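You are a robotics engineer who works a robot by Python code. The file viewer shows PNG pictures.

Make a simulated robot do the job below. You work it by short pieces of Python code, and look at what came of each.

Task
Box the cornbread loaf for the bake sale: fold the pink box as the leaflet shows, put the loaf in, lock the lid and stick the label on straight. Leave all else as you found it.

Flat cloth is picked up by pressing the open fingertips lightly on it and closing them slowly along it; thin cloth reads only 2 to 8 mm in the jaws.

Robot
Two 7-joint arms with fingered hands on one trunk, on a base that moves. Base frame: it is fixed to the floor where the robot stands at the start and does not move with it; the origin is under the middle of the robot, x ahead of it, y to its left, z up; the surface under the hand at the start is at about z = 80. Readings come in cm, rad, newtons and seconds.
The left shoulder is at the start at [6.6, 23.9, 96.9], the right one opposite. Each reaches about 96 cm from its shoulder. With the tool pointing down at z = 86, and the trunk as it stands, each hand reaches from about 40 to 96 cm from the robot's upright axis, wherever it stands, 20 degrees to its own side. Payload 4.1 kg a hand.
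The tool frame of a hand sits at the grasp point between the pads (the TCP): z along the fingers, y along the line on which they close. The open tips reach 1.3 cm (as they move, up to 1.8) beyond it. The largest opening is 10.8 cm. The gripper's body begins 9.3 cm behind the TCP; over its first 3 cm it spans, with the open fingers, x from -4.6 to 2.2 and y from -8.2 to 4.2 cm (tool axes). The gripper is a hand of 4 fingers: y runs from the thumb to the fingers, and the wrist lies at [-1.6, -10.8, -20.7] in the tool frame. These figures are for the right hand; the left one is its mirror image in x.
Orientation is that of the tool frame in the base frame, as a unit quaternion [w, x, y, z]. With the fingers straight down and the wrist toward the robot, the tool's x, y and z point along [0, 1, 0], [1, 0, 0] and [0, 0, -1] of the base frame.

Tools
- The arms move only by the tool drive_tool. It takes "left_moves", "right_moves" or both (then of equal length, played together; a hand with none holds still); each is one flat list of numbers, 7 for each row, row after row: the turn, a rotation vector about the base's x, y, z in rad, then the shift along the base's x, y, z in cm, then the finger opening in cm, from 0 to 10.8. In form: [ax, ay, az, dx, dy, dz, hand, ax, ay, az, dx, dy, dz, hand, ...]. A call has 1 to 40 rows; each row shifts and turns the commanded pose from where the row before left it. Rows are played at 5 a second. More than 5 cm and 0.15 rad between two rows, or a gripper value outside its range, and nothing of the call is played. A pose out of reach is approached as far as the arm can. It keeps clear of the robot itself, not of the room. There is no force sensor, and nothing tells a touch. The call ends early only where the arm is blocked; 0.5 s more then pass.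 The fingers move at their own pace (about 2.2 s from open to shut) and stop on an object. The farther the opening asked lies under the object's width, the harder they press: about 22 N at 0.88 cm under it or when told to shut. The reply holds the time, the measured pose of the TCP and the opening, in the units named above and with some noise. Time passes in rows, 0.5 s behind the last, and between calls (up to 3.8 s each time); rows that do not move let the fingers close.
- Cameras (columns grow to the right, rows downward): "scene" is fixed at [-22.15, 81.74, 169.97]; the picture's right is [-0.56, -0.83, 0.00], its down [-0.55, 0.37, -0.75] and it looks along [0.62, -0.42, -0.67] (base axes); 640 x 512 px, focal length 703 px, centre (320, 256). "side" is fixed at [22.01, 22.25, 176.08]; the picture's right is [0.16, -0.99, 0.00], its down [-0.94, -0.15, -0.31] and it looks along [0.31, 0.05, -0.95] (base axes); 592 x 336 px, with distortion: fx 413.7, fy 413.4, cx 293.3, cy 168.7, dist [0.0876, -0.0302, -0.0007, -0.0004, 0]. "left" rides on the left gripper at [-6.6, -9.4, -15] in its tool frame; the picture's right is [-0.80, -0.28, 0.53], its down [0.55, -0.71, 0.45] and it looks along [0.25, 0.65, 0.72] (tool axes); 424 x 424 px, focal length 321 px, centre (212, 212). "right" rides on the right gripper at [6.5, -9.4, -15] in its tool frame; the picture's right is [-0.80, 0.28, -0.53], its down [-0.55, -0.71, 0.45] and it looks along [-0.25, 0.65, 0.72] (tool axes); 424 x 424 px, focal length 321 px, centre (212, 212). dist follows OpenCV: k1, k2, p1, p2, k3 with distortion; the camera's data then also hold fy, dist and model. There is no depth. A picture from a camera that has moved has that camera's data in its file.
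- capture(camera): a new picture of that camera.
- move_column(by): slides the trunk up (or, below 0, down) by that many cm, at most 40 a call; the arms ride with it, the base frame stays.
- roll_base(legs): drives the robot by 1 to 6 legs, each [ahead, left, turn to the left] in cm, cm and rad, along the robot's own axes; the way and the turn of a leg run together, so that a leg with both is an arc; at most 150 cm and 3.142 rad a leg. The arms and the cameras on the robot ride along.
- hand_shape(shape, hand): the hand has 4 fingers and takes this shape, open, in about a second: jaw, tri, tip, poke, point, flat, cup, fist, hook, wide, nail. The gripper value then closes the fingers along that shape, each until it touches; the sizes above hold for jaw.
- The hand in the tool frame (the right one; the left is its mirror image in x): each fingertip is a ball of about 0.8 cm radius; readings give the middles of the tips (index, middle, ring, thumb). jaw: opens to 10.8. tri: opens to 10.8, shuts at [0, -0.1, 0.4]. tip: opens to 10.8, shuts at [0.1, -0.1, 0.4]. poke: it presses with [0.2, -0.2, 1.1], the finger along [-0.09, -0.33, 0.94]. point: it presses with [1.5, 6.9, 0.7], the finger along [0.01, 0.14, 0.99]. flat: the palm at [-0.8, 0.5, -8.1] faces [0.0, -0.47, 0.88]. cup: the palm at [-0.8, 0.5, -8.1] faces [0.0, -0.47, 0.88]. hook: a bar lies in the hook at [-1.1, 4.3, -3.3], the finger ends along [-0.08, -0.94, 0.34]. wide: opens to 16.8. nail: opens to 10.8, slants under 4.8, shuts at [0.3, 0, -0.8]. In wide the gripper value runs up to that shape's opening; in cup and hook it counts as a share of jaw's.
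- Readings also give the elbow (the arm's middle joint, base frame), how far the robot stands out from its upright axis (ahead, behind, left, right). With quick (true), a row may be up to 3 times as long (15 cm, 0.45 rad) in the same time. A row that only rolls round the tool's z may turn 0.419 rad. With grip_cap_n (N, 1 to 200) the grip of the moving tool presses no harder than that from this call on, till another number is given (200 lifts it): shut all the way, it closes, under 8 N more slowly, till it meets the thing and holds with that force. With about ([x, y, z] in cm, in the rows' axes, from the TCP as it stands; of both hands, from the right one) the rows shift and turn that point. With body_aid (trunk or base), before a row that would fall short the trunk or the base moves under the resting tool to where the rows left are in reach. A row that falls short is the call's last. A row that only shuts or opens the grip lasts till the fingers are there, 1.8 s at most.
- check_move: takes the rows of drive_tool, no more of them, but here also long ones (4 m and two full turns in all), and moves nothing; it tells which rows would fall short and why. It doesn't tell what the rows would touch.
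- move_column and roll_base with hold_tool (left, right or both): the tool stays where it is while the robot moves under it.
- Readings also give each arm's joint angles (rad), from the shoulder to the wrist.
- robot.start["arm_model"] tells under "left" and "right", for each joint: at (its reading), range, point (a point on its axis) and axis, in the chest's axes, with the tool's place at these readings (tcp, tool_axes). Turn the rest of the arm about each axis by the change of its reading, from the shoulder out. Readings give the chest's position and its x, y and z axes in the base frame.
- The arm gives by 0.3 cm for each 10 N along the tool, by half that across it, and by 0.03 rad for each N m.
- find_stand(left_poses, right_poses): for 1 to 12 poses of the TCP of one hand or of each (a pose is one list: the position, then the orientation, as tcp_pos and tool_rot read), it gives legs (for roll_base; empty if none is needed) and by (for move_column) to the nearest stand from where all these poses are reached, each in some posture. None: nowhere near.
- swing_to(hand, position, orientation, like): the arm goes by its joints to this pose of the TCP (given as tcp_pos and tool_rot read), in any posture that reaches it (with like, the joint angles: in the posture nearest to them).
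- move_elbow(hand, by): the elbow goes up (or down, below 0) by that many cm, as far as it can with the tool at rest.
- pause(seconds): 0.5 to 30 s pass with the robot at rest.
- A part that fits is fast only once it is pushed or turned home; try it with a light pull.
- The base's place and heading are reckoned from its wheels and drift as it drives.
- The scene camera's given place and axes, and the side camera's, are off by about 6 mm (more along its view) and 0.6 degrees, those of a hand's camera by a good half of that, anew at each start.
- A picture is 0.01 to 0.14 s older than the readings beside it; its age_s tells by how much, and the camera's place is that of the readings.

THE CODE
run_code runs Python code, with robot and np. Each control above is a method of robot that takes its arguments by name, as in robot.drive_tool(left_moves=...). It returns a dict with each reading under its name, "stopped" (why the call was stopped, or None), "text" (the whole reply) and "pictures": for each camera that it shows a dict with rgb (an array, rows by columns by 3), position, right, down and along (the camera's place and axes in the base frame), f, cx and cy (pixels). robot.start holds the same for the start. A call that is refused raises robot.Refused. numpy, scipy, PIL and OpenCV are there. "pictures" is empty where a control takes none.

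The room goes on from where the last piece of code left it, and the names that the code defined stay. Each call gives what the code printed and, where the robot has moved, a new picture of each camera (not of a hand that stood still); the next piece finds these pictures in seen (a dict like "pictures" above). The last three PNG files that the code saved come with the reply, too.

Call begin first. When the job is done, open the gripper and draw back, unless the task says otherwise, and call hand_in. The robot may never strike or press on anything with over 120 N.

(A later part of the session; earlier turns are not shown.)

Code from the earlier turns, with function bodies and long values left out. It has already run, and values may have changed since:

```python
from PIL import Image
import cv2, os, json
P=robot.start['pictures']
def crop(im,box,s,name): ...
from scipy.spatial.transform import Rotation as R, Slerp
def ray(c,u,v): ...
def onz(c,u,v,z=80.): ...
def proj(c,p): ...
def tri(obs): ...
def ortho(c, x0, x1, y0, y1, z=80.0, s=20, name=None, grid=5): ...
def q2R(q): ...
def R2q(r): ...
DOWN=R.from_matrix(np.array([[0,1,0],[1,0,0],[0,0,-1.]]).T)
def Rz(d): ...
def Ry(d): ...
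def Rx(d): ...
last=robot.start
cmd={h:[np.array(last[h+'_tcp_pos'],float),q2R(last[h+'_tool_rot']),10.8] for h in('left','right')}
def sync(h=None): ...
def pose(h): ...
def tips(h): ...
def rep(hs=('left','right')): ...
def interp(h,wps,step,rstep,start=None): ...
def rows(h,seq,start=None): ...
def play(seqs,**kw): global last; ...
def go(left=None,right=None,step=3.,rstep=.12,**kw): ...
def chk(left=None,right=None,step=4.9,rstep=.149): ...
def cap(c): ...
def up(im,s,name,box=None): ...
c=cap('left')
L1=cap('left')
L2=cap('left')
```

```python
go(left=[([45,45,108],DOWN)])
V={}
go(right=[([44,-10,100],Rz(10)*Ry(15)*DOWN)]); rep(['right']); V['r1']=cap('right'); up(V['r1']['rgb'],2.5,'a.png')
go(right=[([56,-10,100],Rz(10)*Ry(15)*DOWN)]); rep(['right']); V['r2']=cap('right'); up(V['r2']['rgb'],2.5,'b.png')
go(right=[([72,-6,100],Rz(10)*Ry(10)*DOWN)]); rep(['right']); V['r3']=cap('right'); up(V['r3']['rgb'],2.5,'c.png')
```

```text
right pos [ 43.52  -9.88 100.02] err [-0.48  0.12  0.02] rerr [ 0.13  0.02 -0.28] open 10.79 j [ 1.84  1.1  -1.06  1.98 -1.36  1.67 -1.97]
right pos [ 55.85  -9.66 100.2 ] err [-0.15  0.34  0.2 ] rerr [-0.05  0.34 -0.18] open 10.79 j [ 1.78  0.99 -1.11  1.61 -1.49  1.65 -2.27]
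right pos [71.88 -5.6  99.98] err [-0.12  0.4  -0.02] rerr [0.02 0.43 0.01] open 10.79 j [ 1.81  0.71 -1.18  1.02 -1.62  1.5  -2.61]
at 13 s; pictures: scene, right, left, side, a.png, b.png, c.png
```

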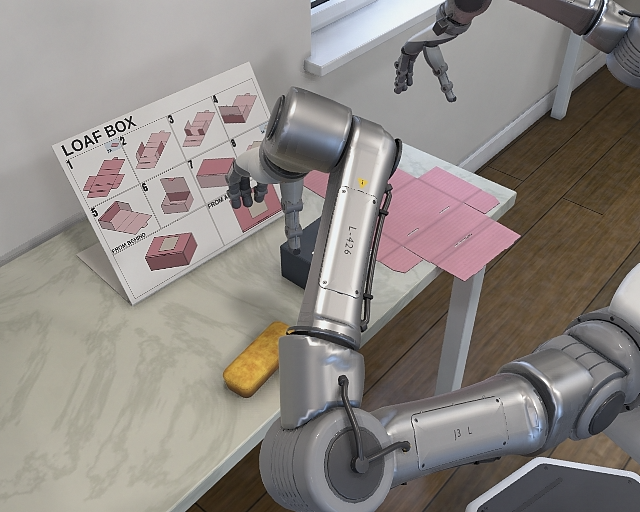

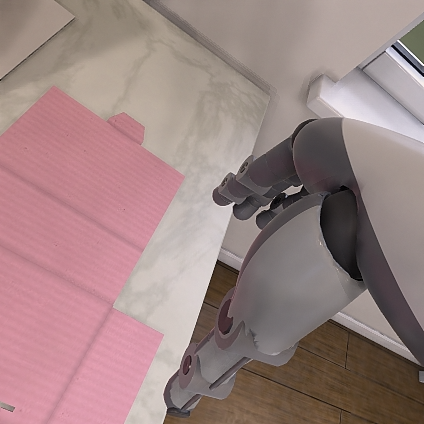

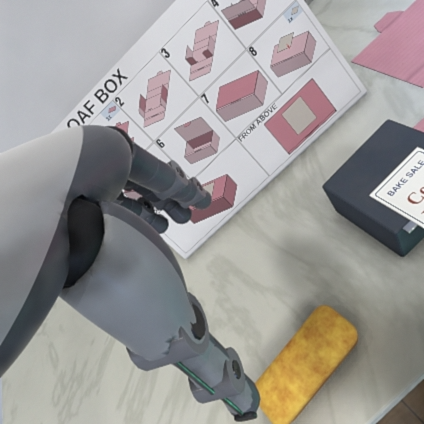

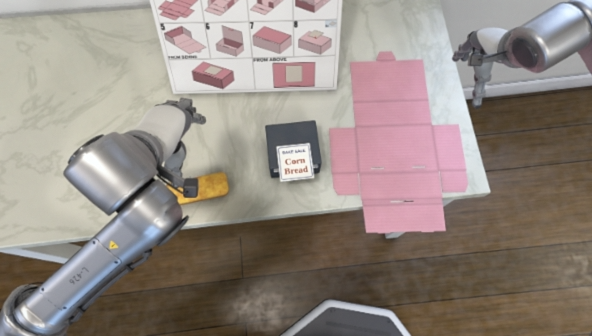

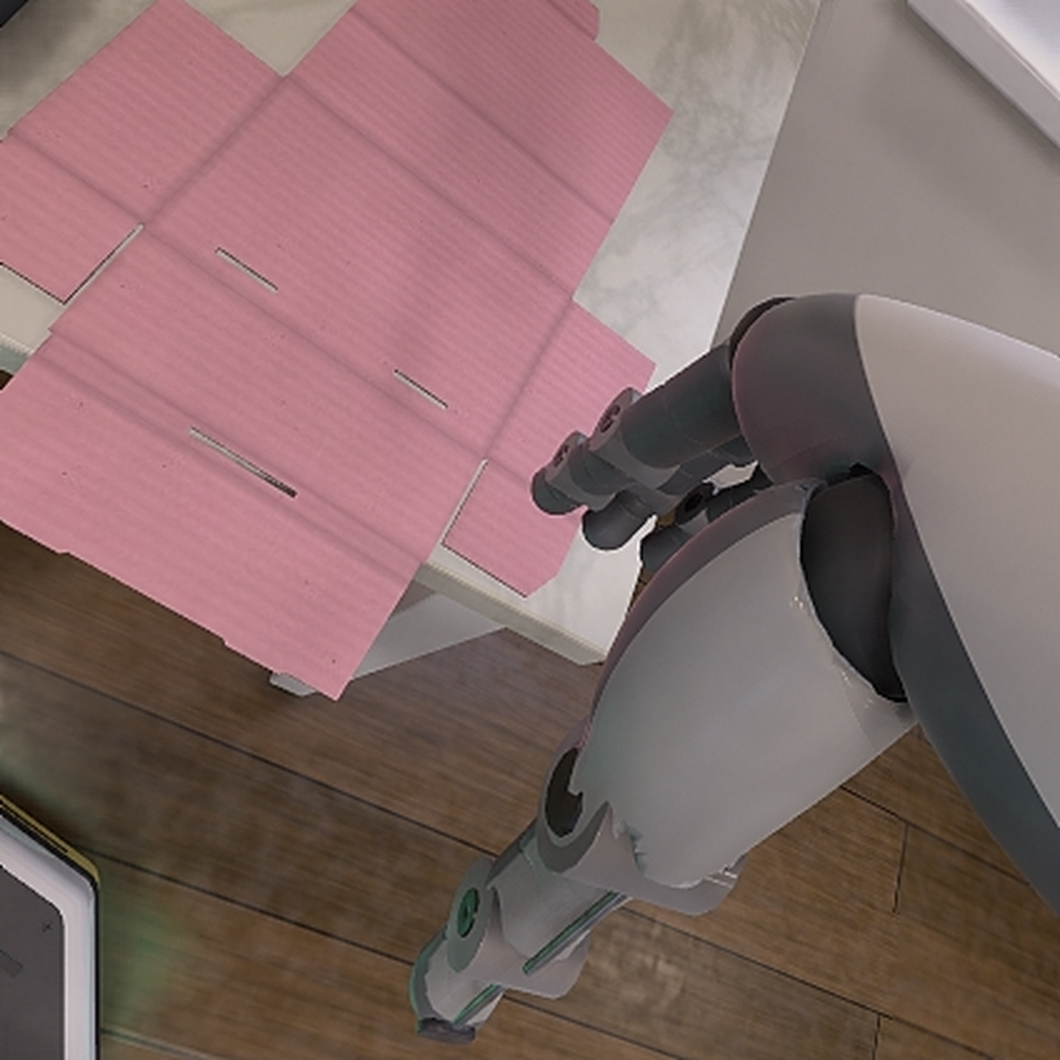

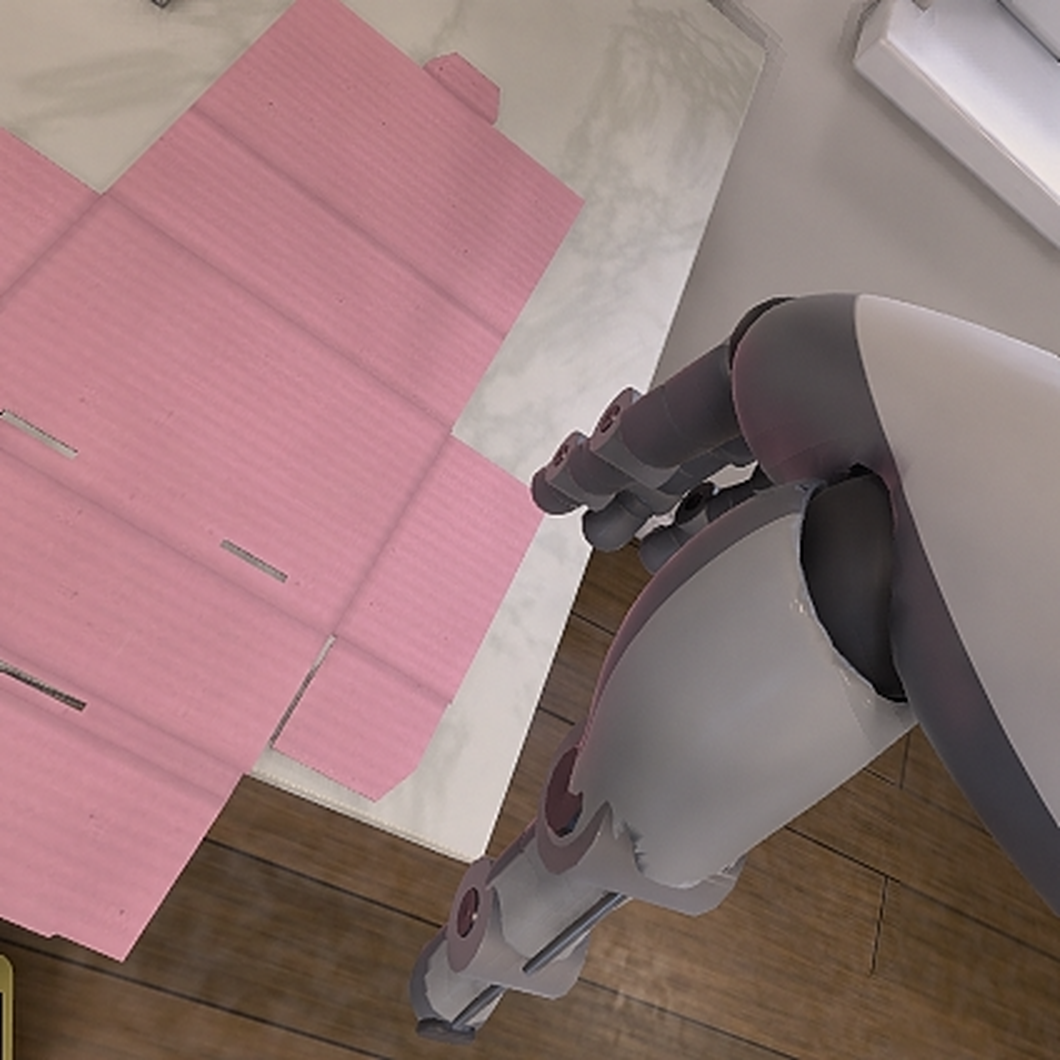

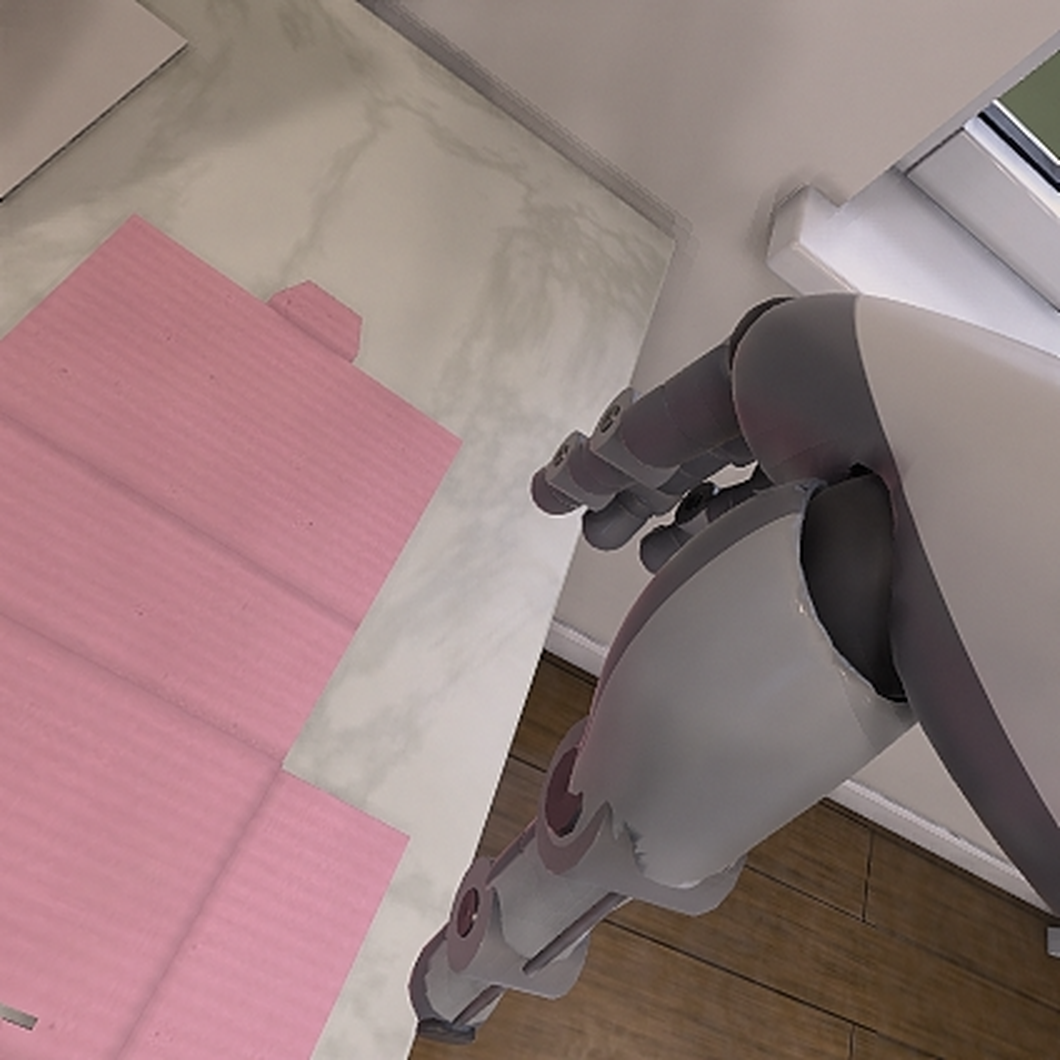

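```python
def T(*obs,s=2.5): return tri([(V[k] if isinstance(k,str) else k,u/s,v/s) for k,u,v in obs])
print('lid R corner',T(('r1',672,113),('r2',585,202),('r3',462,440)))
print('base back R',T(('r1',573,298),('r2',452,434),('r3',283,768)))
print('side R back',T(('r1',655,364),('r3',410,835)))
print('base front R',T(('r1',486,460),('r2',333,637)))
print('ear R',T(('r1',526,597),('r2',376,801)))
print('inner R',T(('r1',338,699),('r2',124,962)))
print('base back L',T(('r1',283,77),('r2',103,194)))
print('slot R end',T(('r1',446,407),('r2',286,578),('r3',36,1022)))
for k,n in(('r1','a.png'),('r2','b.png'),('r3','c.png')):
    ortho(V[k],38,94,-18,24,80.2,22,n,grid=2)
```

```text
lid R corner (array([89.18, -1.19, 80.81]), [0.05, 0.12, 0.16])
base back R (array([70.69, -4.85, 80.98]), [0.09, 0.15, 0.11])
side R back (array([ 71.95, -11.08,  80.79]), [0.09, 0.09])
base front R (array([58.64, -7.2 , 81.17]), [0.02, 0.02])
ear R (array([ 54.48, -13.28,  81.12]), [0.01, 0.01])
inner R (array([44.64, -9.17, 81.45]), [0.02, 0.02])
base back L (array([67.04, 13.86, 81.04]), [0.03, 0.03])
slot R end (array([59.47, -3.84, 80.73]), [0.09, 0.11, 0.1])
at 13 s; pictures: a.png, b.png, c.png
```

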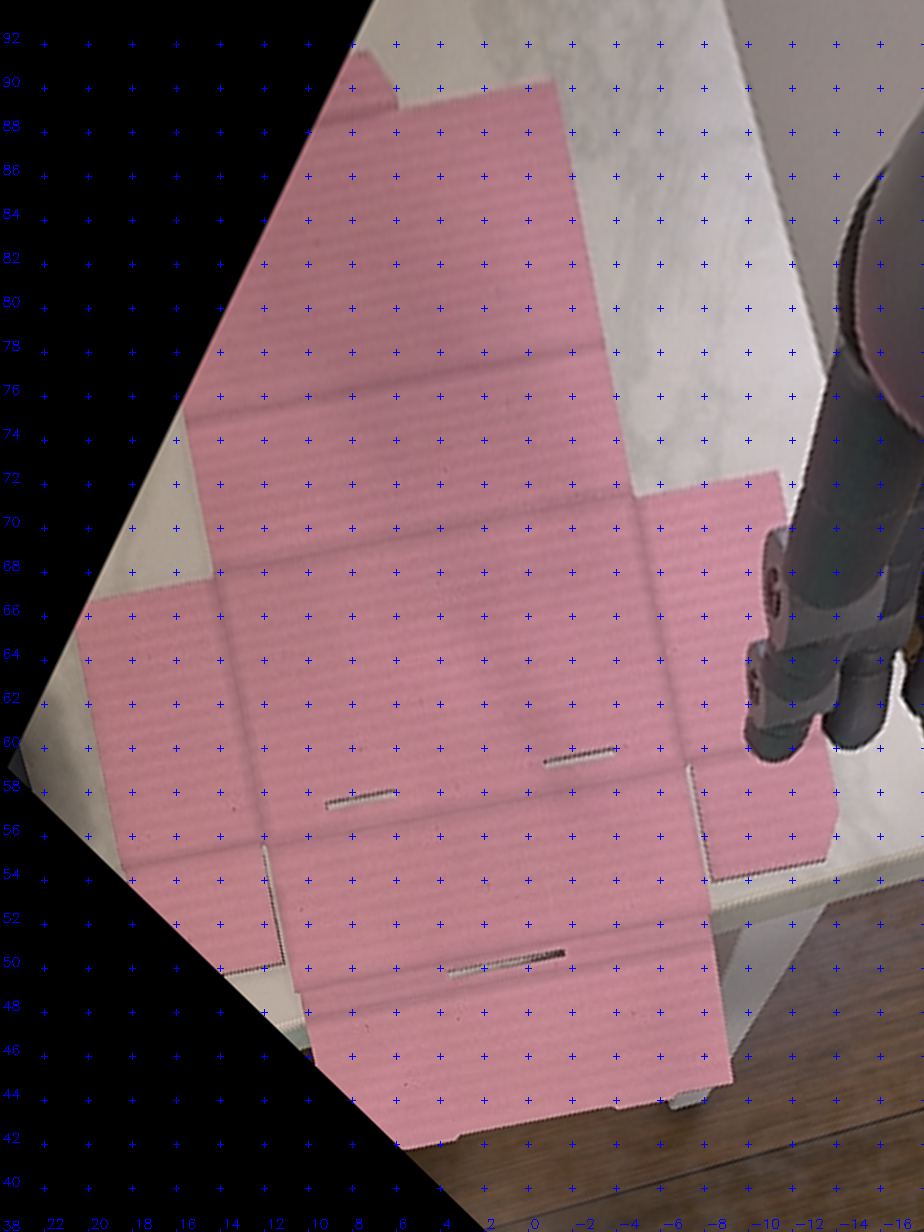

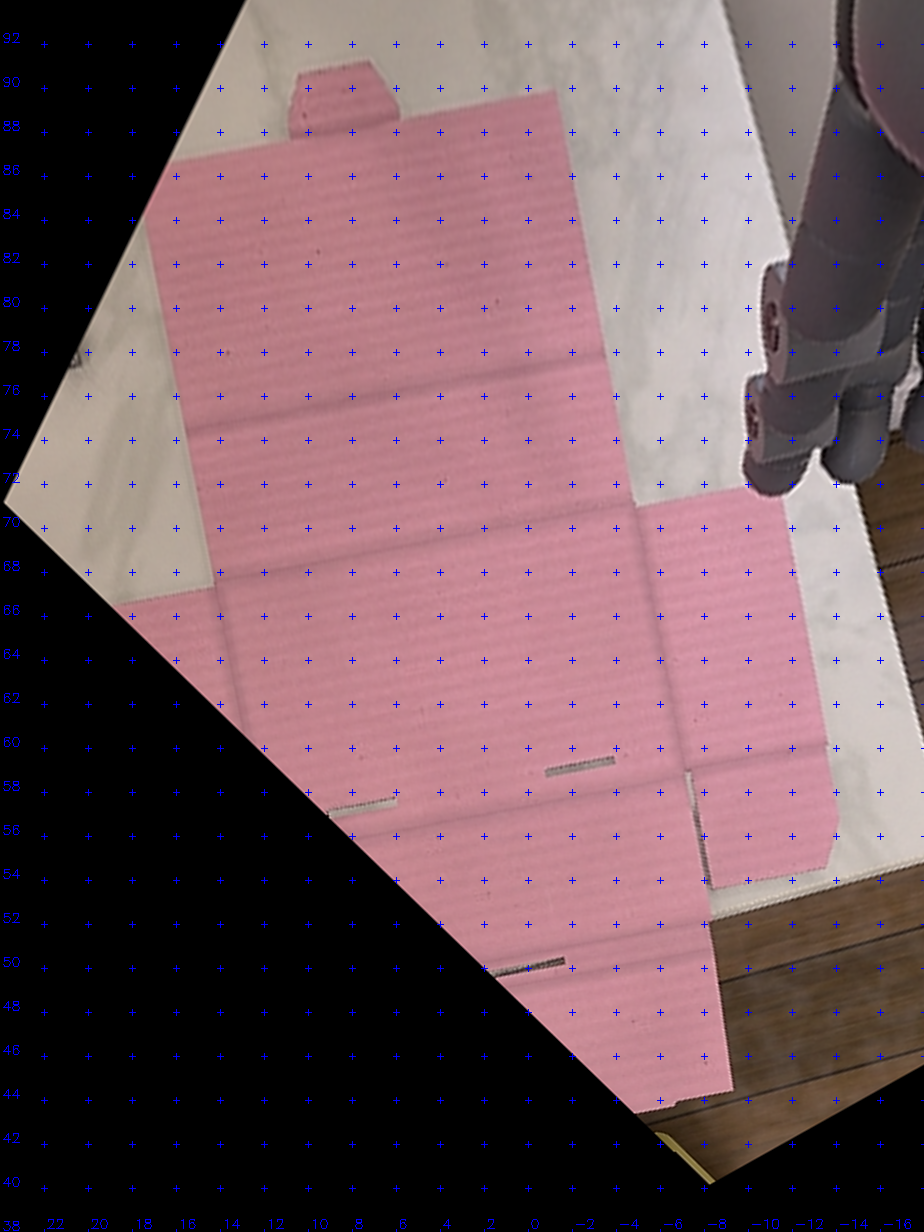

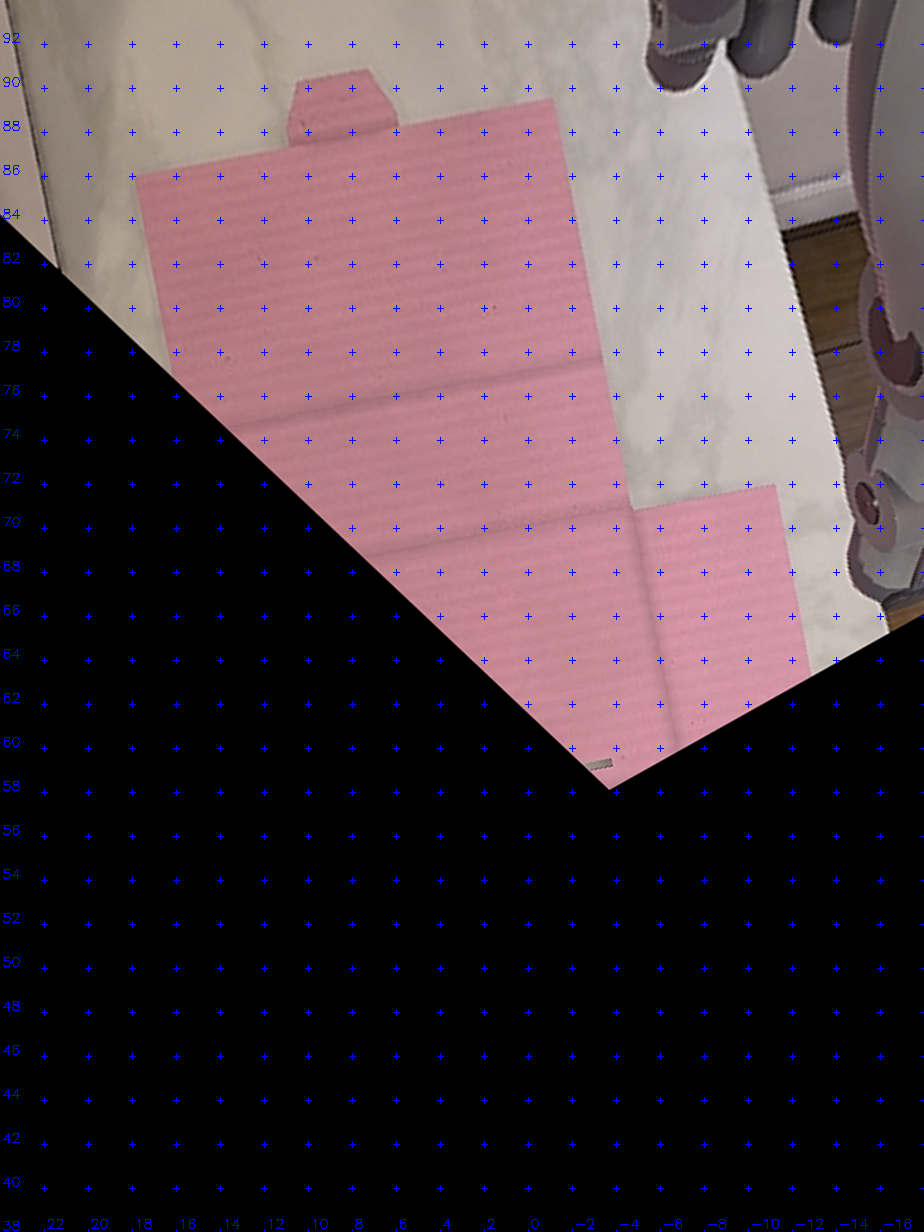

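```python
def shape(h,s):
    global last
    last=robot.hand_shape(shape=s,hand=h); cmd[h][2]=float(min(last[h+'_opening'],10.8)) if s!='wide' else 16.8
def grip(h,o,n=1,**kw):
    p,r,_=cmd[h]; return play({h:[(p,r,o)]*n},**kw)
go(left=[([42,55,108],DOWN)],right=[([50,20,112],Rz(30)*DOWN)]); rep()
ims=[]
for s,os_ in (('point',[10.8]),('poke',[10.8]),('nail',[10.8,4,2,0]),('tip',[0]),('flat',[10.8]),('hook',[10.8]),('jaw',[3,0])):
    shape('right',s); print(s,last['right_opening'],last['right_fingertips'])
    for o in os_:
        if o!=10.8: grip('right',o,2); print('  ',o,last['right_opening'],last['right_fingertips'])
        a=cap('scene'); uv=proj(a,pose('right')[0]+[0,0,6])[0].astype(int)
        A=np.array(Image.fromarray(a['rgb']).crop((uv[0]-75,uv[1]-75,uv[0]+75,uv[1]+75)).resize((424,424),Image.LANCZOS))
        B=cap('right')['rgb']; I=np.ascontiguousarray(np.vstack([A,B])); cv2.putText(I,'%s %g'%(s,o),(5,25),0,.8,(255,0,0),2); ims.append(I)
Image.fromarray(np.hstack(ims[:4])).save('a.png');Image.fromarray(np.hstack(ims[4:8])).save('b.png');Image.fromarray(np.hstack(ims[8:])).save('c.png')
```

```text
left pos [ 41.8   54.91 108.22] err [-0.2  -0.09  0.22] rerr [ 0.   -0.49 -0.24] open 10.77 j [-0.13  1.69  1.01  1.94  1.76 -1.74  0.45]
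right pos [ 49.94  20.43 111.9 ] err [-0.06  0.43 -0.1 ] rerr [-0.16 -0.04 -0.16] open 10.79 j [ 2.15  0.42 -1.06  1.22 -1.56  1.53 -2.3 ]
point 0.04 [[1.39, 6.7, 0.21], [-0.98, -0.62, -5.77], [-2.69, -1.04, -6.5], [1.12, 3.7, -2.85]]
poke 0.04 [[0.14, 0.46, 0.47], [-0.94, -0.38, -4.59], [-2.67, -0.71, -5.63], [0.57, 0.0, -4.09]]
nail 10.27 [[0.02, 5.74, 0.42], [-0.97, -0.48, -5.1], [-2.75, -0.84, -5.94], [-0.67, -5.83, 0.31]]
   4 3.96 [[0.09, 2.75, -0.71], [-0.97, -0.48, -5.1], [-2.71, -0.76, -6.03], [0.01, -2.87, -0.93]]
   2 1.78 [[0.21, 1.78, -0.71], [-0.97, -0.48, -5.1], [-2.71, -0.76, -6.03], [0.11, -1.76, -0.93]]
   0 0.02 [[0.36, 0.44, -0.73], [-0.9, -0.37, -5.52], [-2.69, -0.79, -6.4], [0.28, -0.52, -0.99]]
tip 10.32 [[0.07, 6.0, 0.3], [-0.9, -0.36, -5.26], [-2.69, -0.84, -6.0], [-0.74, -5.71, 0.3]]
   0 0.01 [[0.21, 0.2, 0.42], [-0.83, -0.43, -5.16], [-2.69, -0.84, -6.0], [0.15, -0.94, 0.4]]
flat 0.01 [[1.1, 10.29, -2.44], [-1.25, 11.07, -1.8], [-3.53, 9.81, -1.94], [1.26, 5.0, -2.68]]
hook 4.0 [[0.88, 5.14, -1.29], [-1.1, 4.47, -0.99], [-3.09, 3.88, -1.32], [1.19, 4.51, -2.05]]
jaw 10.46 [[0.95, 6.21, 0.46], [-1.09, 6.05, 0.37], [-2.87, 6.07, 0.01], [-0.7, -5.78, 0.31]]
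   3 3.04 [[0.86, 2.18, 0.38], [-1.05, 2.26, 0.4], [-2.79, 2.33, 0.01], [-0.14, -2.4, 0.25]]
   0 0.0 [[0.96, 0.41, 0.44], [-0.9, 0.03, 0.31], [-2.8, 0.56, 0.01], [0.2, -0.25, 0.26]]
at 38 s; pictures: scene, right, left, side, a.png, b.png, c.png
```

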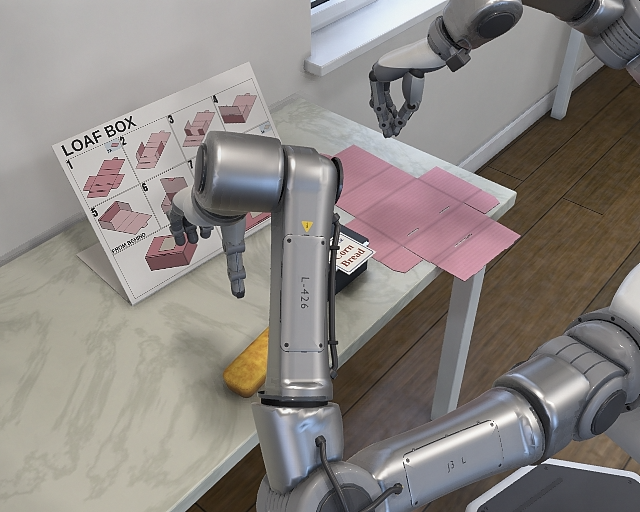

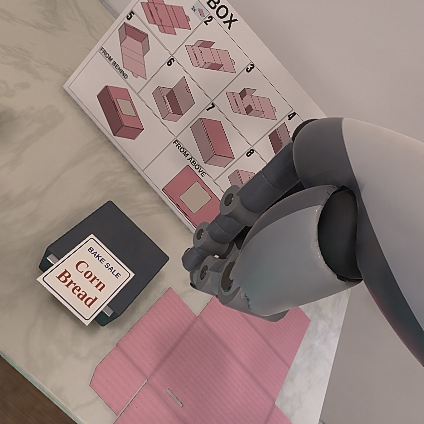

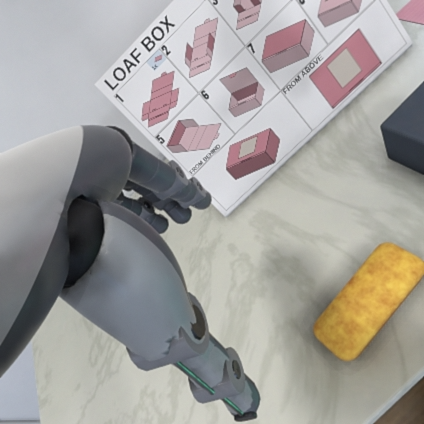

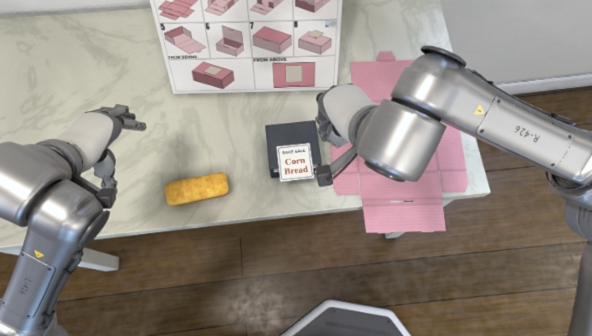

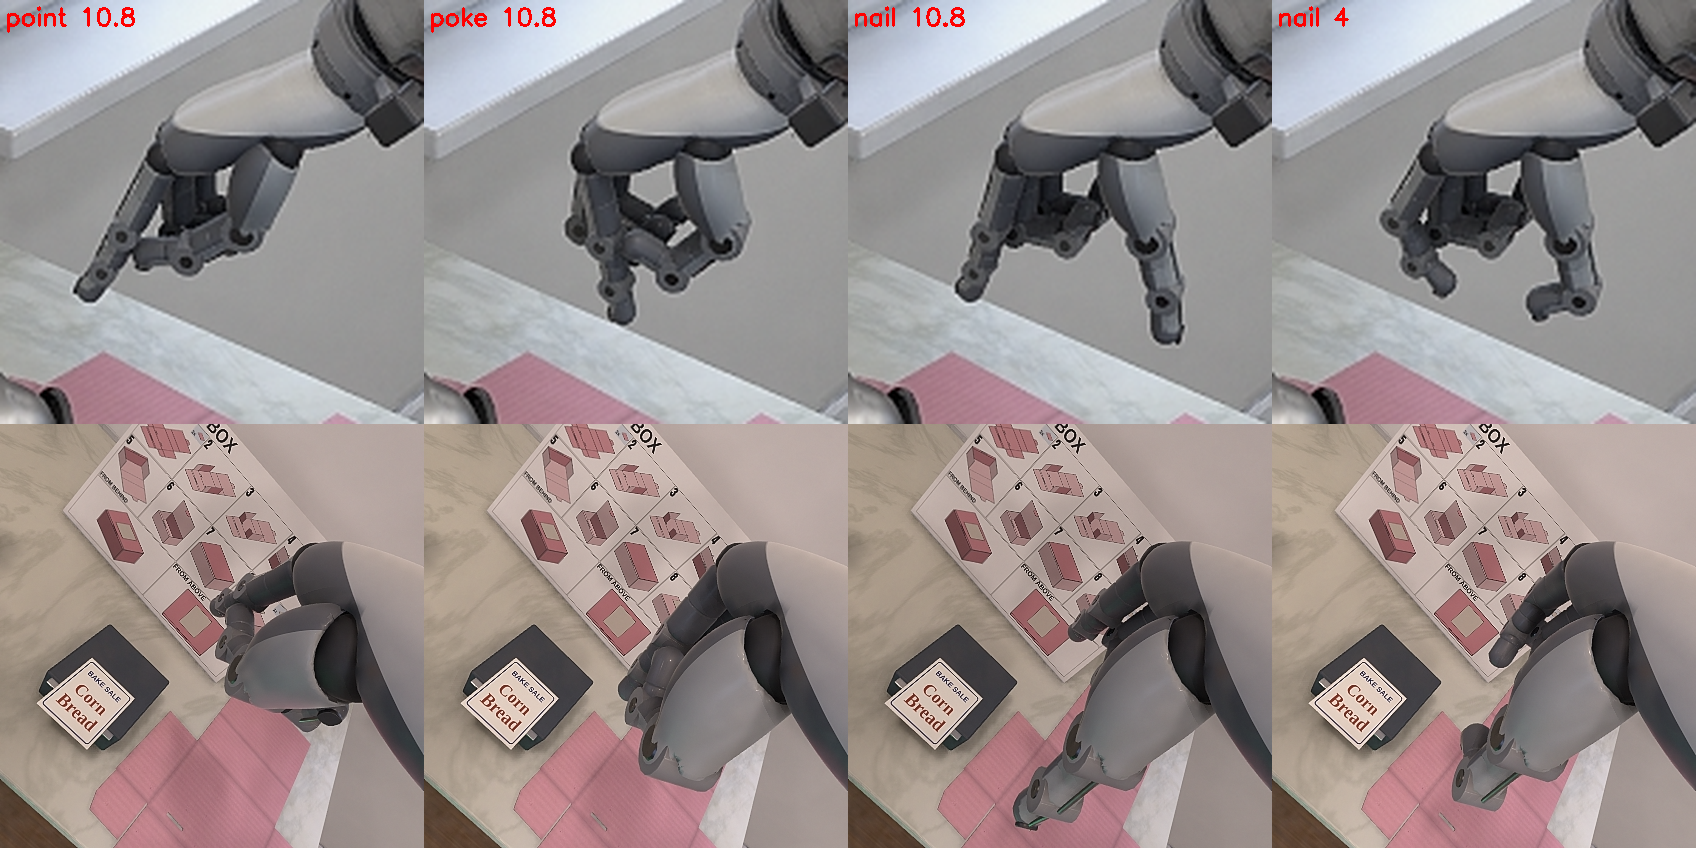

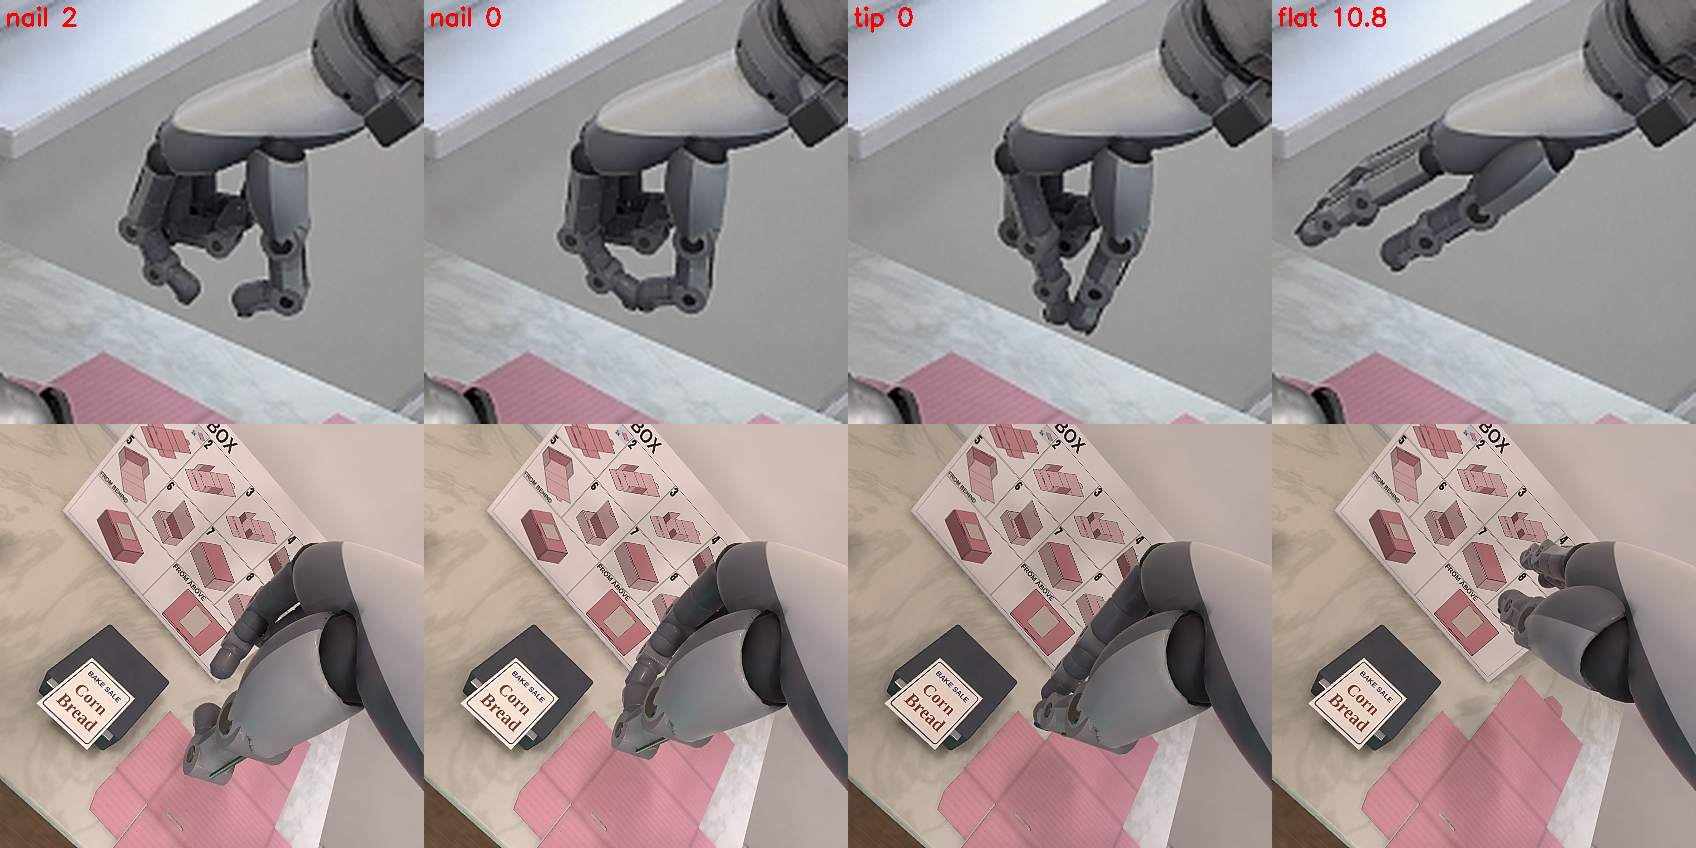

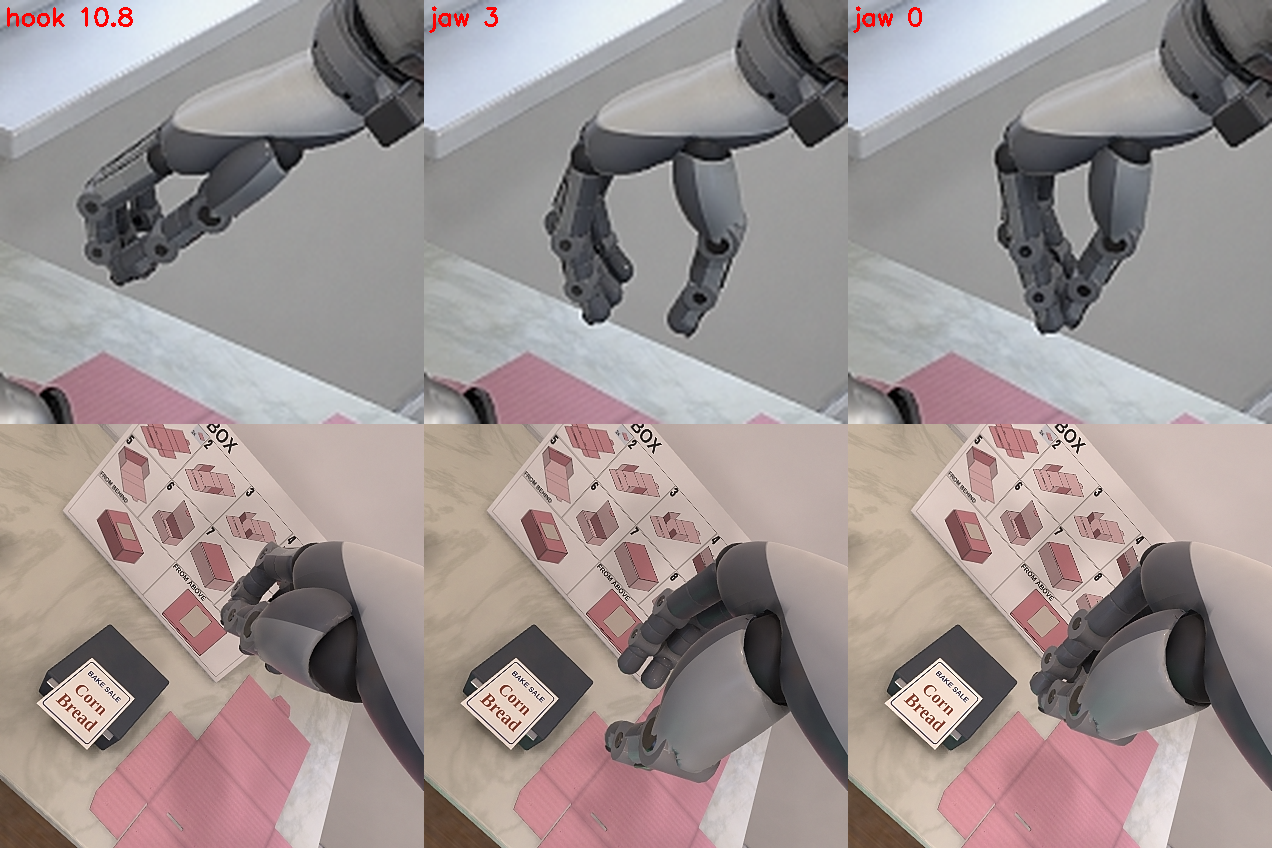

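```python
def capv(h):
    c=cap(h); c=dict(c); c['cam']=h
    if h in('left','right'): c['tcp']=pose(h)
    return c
def settle(t=.5):
    global last
    last=robot.pause(seconds=t)
shape('right','flat'); shape('left','flat')
CAL=[]
for p,r in (([52,0,104],Rz(40)*Ry(15)*DOWN),([58,2,102],Rz(75)*Ry(15)*DOWN),([50,-6,104],Rz(0)*Ry(15)*DOWN),([62,-4,100],Rz(20)*Ry(20)*DOWN),([50,-8,94],Rz(50)*Ry(0)*DOWN)):
    ok=go(right=[(p,r)]); settle(); rep(['right']); CAL.append(capv('right'))
go(right=[([45,-10,104],Rz(20)*DOWN),([42,-32,104],Rz(20)*DOWN)])
go(left=[([45,30,106],Rz(-20)*DOWN)])
for p,r in (([50,12,104],Rz(-20)*Ry(15)*DOWN),([56,8,104],Rz(-60)*Ry(15)*DOWN),([50,12,104],Rz(15)*Ry(15)*DOWN),([62,12,101],Rz(0)*Ry(20)*DOWN),([44,10,96],Rz(-30)*DOWN)):
    ok=go(left=[(p,r)]); settle(); rep(['left']); CAL.append(capv('left'))
go(left=[([44,20,106],Rz(-20)*DOWN),([40,52,106],DOWN)])
CAL.append(capv('scene'));CAL.append(capv('side'))
Image.fromarray(np.vstack([np.hstack([c['rgb'] for c in CAL[i:i+5]]) for i in (0,5)])).save('a.png')
```

```text
right pos [ 51.89   0.44 104.05] err [-0.11  0.44  0.05] rerr [-0.09  0.02 -0.02] open 10.37 j [ 1.84  0.78 -1.02  1.52 -1.4   1.63 -2.62]
right pos [ 55.1    1.47 103.16] err [-2.9  -0.53  1.16] rerr [  0.05   0.06 -17.46] open 10.37 j [ 1.7   0.64 -0.8   1.36 -1.5   1.74 -3.  ]
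right pos [ 46.93  -6.64 105.14] err [-3.07 -0.64  1.14] rerr [  0.11   0.2  -17.24] open 10.37 j [ 2.08  0.99 -1.27  1.75 -1.31  1.77 -1.62]
right pos [ 58.91  -4.85 101.01] err [-3.09 -0.85  1.01] rerr [ -1.53  -0.48 -17.33] open 10.37 j [ 1.92  0.83 -1.28  1.37 -1.42  1.67 -2.23]
right pos [46.84 -9.04 95.19] err [-3.16 -1.04  1.19] rerr [  2.69   3.68 -16.92] open 10.37 j [ 1.67  1.23 -1.08  2.1  -1.49  1.22 -2.36]
left pos [ 49.67  13.34 104.2 ] err [-0.33  1.34  0.2 ] rerr [-0.22 -1.51 -0.23] open 0.02 j [-0.89  2.55  1.61  2.    1.99 -1.34  0.92]
left pos [ 49.87  13.21 104.34] err [-6.13  5.21  0.34] rerr [-0.72 -1.27 38.88] open 0.02 j [-0.89  2.56  1.61  1.98  2.   -1.34  0.9 ]
left pos [ 43.9   17.13 104.27] err [-6.1   5.13  0.27] rerr [ 0.9  -0.95 38.58] open 0.02 j [-0.83  2.56  1.68  2.13  2.1  -1.84  2.29]
left pos [ 43.9   17.13 104.27] err [-18.1    5.13   3.27] rerr [ 3.02 -5.81 53.43] open 0.02 j [-0.83  2.56  1.68  2.13  2.1  -1.84  2.29]
left pos [ 34.86  16.08 101.86] err [-9.14  6.08  5.86] rerr [-9.68  8.48 67.58] open 0.02 j [-0.36  2.41  1.41  2.51  2.19 -1.49  2.24]
at 74 s; pictures: scene, right, left, side
```

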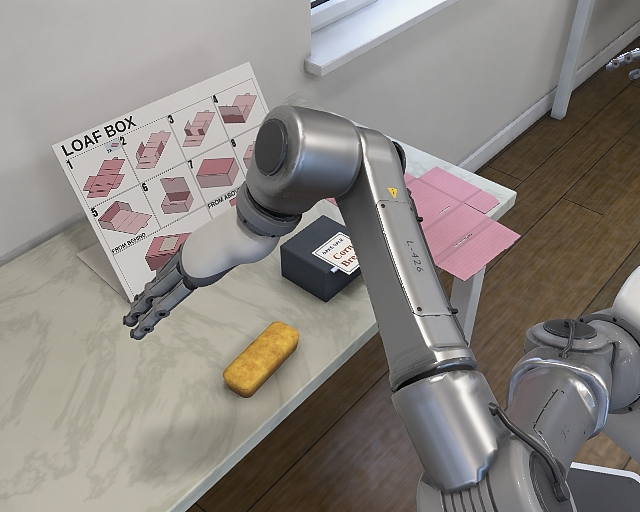

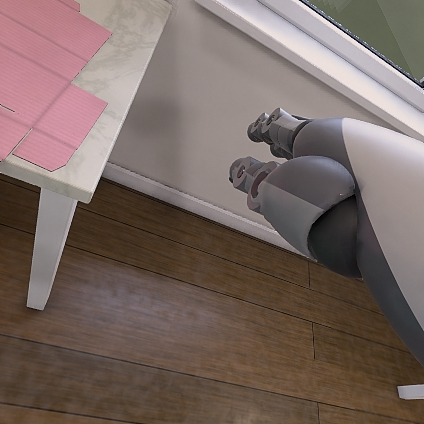

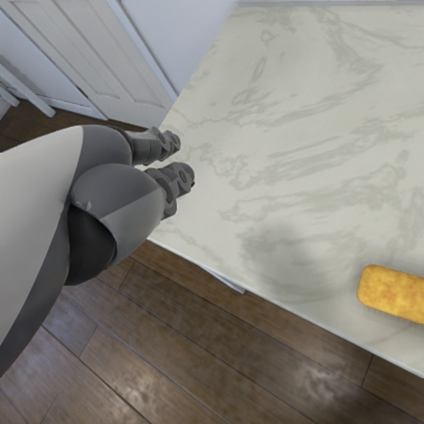

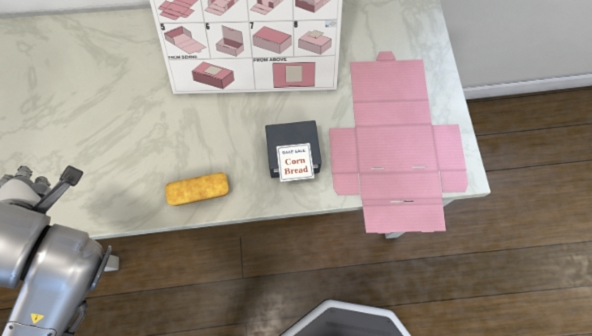

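```python
print(last['text']); print(last.keys())
sync()
r=chk(left=[([50,12,104],Rz(-60)*DOWN)]); print(r.keys())
AM=robot.start['arm_model']
def fk(h,q,chest=None):
    m=AM[h]; Rm=np.eye(3); t=np.zeros(3); pts=[]
    for i in range(7):
        a=np.array(m['axis'][i]); a=a/np.linalg.norm(a); p=np.array(m['point'][i])
        pts.append(Rm@p+t)
        Ri=R.from_rotvec(a*(q[i]-m['at'][i])).as_matrix()
        t=t+Rm@(p-Ri@p); Rm=Rm@Ri
    tcp=Rm@np.array(m['tcp'])+t; A=Rm@np.array(m['tool_axes']).T
    cp=np.array(last['chest position']) if chest is None else np.array(chest[0]); CA=np.array(last['chest axes']).T if chest is None else chest[1]
    return CA@tcp+cp, R.from_matrix(CA@A), np.array(pts)@CA.T+cp
for h in('left','right'):
    p,r,pts=fk(h,last[h+'_joint angles']); print(h,p,pose(h)[0],np.degrees((r*pose(h)[1].inv()).magnitude())); print(pts)
Image.fromarray(np.vstack([np.hstack([c['rgb'] for c in CAL[i:i+5]]) for i in (0,5)])).save('a2.png')
```

```text
t: 74.3
left_tcp_pos: [31.13, 58.0, 112.01]
left_tool_rot: [0.059, 0.191, 0.976, -0.089]
left_opening: 0.02
left_shape: flat
left_fingertips: [[-1.18, 9.96, -2.23], [1.05, 11.33, -2.13], [3.48, 10.58, -2.58], [-1.42, 5.4, -3.0]]
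left_joint angles: [1.211, 2.374, -0.613, 2.046, 1.89, -1.752, 1.398]
left_elbow: [-5.78, 53.58, 116.29]
right_tcp_pos: [39.09, -32.58, 105.03]
right_tool_rot: [-0.033, 0.685, 0.728, 0.023]
right_opening: 10.37
right_shape: flat
right_fingertips: [[1.33, 10.39, -2.57], [-1.12, 11.53, -2.18], [-3.58, 10.51, -2.46], [1.43, 5.36, -3.01]]
right_joint angles: [1.719, 1.944, -0.991, 2.107, -1.21, 1.445, -2.499]
right_elbow: [8.86, -59.5, 112.17]
left joints allow a turn about the tool's z of: [2.443, -1.222]
trunk travel left (down, up): [-47.5, 46.5]
robot x, y, heading: [-0.01, 0.16, 0.0]
stands out: [51.8, 28.9, 70.7, 67.4]
chest position: [0.16, 0.04, 96.76]
chest axes: [[1.0, 0.0, -0.0013], [0.0, 1.0, -0.0002], [0.0013, 0.0002, 1.0]]
dict_keys(['stopped', 'text', 't', 'left_tcp_pos', 'left_tool_rot', 'left_opening', 'left_shape', 'left_fingertips', 'left_joint angles', 'left_elbow', 'right_tcp_pos', 'right_tool_rot', 'right_opening', 'right_shape', 'right_fingertips', 'right_joint angles', 'right_elbow', "left joints allow a turn about the tool's z of", 'trunk travel left (down, up)', 'robot x, y, heading', 'stands out', 'chest position', 'chest axes', 'pictures'])
every row is in reach
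left fingertips at the last pose, as now bent (base frame): [[54.0, 2.9, 106.0], [56.7, 2.8, 105.9], [58.4, 4.7, 106.3], [51.5, 6.8, 106.8]]
dict_keys(['stopped', 'text', 'every row is in reach', 'left fingertips at the last pose, as now bent (base frame)', 'pictures'])
left [ 30.87  57.86 112.33] [ 31.13  58.   112.01] 0.14120338148630013
[[  6.87  16.36  96.84]
 [  8.91  23.3   98.21]
 [  3.71  32.33 103.05]
 [ -6.01  53.68 116.41]
 [  3.12  53.05 122.54]
 [ 23.54  52.61 133.93]
 [ 25.17  54.77 129.14]]
right [ 38.88 -32.86 105.17] [ 39.09 -32.58 105.03] 0.2812260020417285
[[  6.87 -16.77  96.76]
 [  9.01 -23.4   99.14]
 [  8.18 -34.39 102.38]
 [  8.57 -59.6  112.01]
 [ 16.72 -55.57 118.25]
 [ 28.43 -36.78 125.75]
 [ 31.68 -36.23 121.34]]
at 74 s; pictures: scene, side
```

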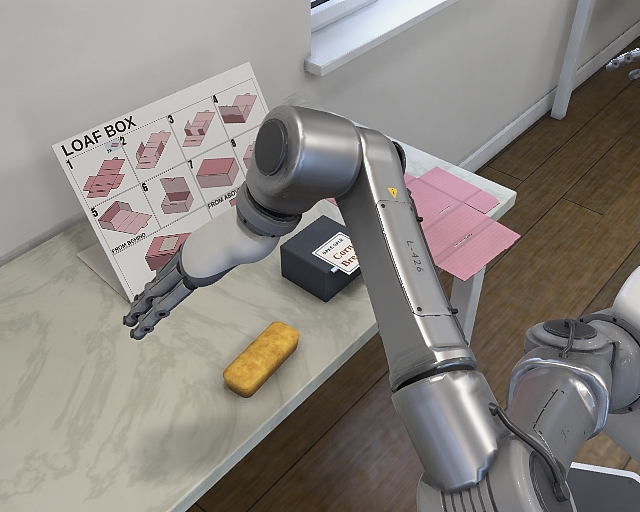

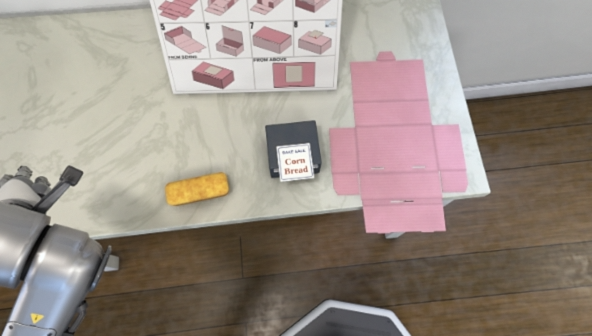

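```python
import time
def rod(a,t):
    K=np.array([[0,-a[2],a[1]],[a[2],0,-a[0]],[-a[1],a[0],0]]); return np.eye(3)+np.sin(t)*K+(1-np.cos(t))*K@K
AX={h:np.array(AM[h]['axis'])/np.linalg.norm(AM[h]['axis'],axis=1)[:,None] for h in AM}
PT={h:np.array(AM[h]['point']) for h in AM}; LIM={h:np.array(AM[h]['range']) for h in AM}
def fkJ(h,q):
    m=AM[h]; Rm=np.eye(3); t=np.zeros(3); ps=[];ax=[]
    for i in range(7):
        ps.append(Rm@PT[h][i]+t); ax.append(Rm@AX[h][i])
        Ri=rod(AX[h][i],q[i]-m['at'][i]); t=t+Rm@(PT[h][i]-Ri@PT[h][i]); Rm=Rm@Ri
    p=Rm@np.array(m['tcp'])+t; A=Rm@np.array(m['tool_axes']).T
    ps=np.array(ps);ax=np.array(ax)
    return p,A,np.vstack([np.cross(ax,p-ps).T/30,ax.T]),ps
def ik(h,p,r,q0,it=60,cen=.15):
    # p in chest frame
    q=np.array(q0,float); A=r.as_matrix(); lo,hi=LIM[h].T
    for k in range(it):
        pp,AA,J,ps=fkJ(h,q); e=np.r_[(p-pp)/30,R.from_matrix(A@AA.T).as_rotvec()]
        Jp=J.T@np.linalg.inv(J@J.T+1e-3*np.eye(6))
        g=np.exp(-(q-lo)/.3)-np.exp(-(hi-q)/.3)
        d=Jp@e+(cen*(np.eye(7)-Jp@J)@g if k<it-6 else 0)
        n=np.abs(d).max(); q=np.clip(q+d*min(1,.4/max(n,1e-9)),lo,hi)
    pp,AA,J,ps=fkJ(h,q); e=np.r_[(p-pp)/30,R.from_matrix(A@AA.T).as_rotvec()]
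    return q,np.linalg.norm(e),np.minimum(q-lo,hi-q).min(),ps
rng=np.random.default_rng(0)
def fams(h,p,r,n=24):
    out=[]
    for i in range(n):
        q,e,m,ps=ik(h,np.array(p,float),r,rng.uniform(*LIM[h].T),80)
        if e<.01 and not any(np.abs(q-o[0]).max()<.5 for o in out): out.append((q,m,ps[3]))
    return sorted(out,key=lambda o:-o[1])
t0=time.time()
for H in(97,115,130):
  for h,s in(('right',1),('left',-1)):
    print(H,h)
    for q,m,el in fams(h,[60,-8*s,83-H],Rz(45*s)*DOWN,14): print('  ',q,round(m,2),el)
print(time.time()-t0)
```

```text
97 right
   [ 1.4   1.02 -1.14  1.75 -1.65  1.03 -2.85] 0.15 [ 39.38 -46.77   4.72]
   [ 0.87  0.31 -0.02  1.8  -2.37  1.94  3.  ] 0.0 [ 39.76 -30.6  -20.39]
97 left
   [ 1.13  0.92 -0.86  2.15  1.18 -1.3   0.62] 0.37 [39.14 46.11 -4.01]
   [ 2.11  1.02 -2.19  2.15  1.17 -0.36  1.05] 0.36 [35.66 40.76 23.65]
   [ 1.62  1.08 -1.47  1.76 -1.51  0.81 -2.86] 0.14 [38.34 45.96 11.29]
   [ 0.87  0.32 -0.01  1.8  -2.36  1.94  3.  ] 0.0 [ 39.63  30.66 -20.3 ]
115 right
   [ 0.63  0.55 -0.67  2.03  0.73 -1.4   0.3 ] 0.49 [ 32.2  -39.85 -24.9 ]
   [ 1.38  0.96 -1.76  2.04  0.7  -0.63  1.06] 0.47 [ 40.35 -45.63   1.57]
   [ 1.9   0.71 -2.3   1.7  -2.01  0.13 -2.09] 0.27 [ 43.52 -32.83  16.06]
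   [ 0.54  0.28 -0.13  1.75 -2.48  1.6   2.83] 0.17 [ 30.26 -32.01 -29.87]
115 left
   [ 1.56  0.94 -2.02  2.01  0.54 -0.46  1.33] 0.5 [41.34 43.09  6.7 ]
   [ 0.63  0.57 -0.67  2.03  0.74 -1.38  0.3 ] 0.48 [ 32.08  39.96 -24.53]
   [ 1.41  0.94 -1.62  1.71 -1.85  0.57 -2.7 ] 0.31 [41.04 44.1   2.91]
   [ 0.53  0.28 -0.13  1.75 -2.47  1.59  2.83] 0.17 [ 30.11  31.95 -29.75]
130 right
   [ 0.45  0.45 -0.74  1.77  0.57 -1.12  0.12] 0.74 [ 26.53 -37.27 -30.56]
   [ 1.32  0.73 -1.84  1.49 -2.12  0.33 -2.45] 0.55 [ 43.57 -39.17  -3.76]
   [ 1.3   0.75 -2.07  1.69  0.12 -0.37  1.61] 0.49 [ 42.74 -40.59  -4.72]
   [ 0.39  0.29 -0.26  1.52 -2.48  1.22  2.7 ] 0.3 [ 25.03 -33.03 -32.87]
130 left
   [ 0.54  0.57 -0.9   1.78  0.61 -1.    0.28] 0.73 [ 28.86  40.43 -26.99]
   [ 1.35  0.72 -1.89  1.49 -2.15  0.3  -2.39] 0.61 [43.93 38.18 -2.66]
   [ 0.39  0.3  -0.27  1.52 -2.47  1.21  2.7 ] 0.3 [ 24.96  32.99 -32.67]
   [ 1.76  0.33 -2.54  1.72  2.82  0.46 -0.44] 0.02 [46.97 20.86  6.81]
6.443342447280884
at 74 s; pictures: none, as the robot has not moved
```

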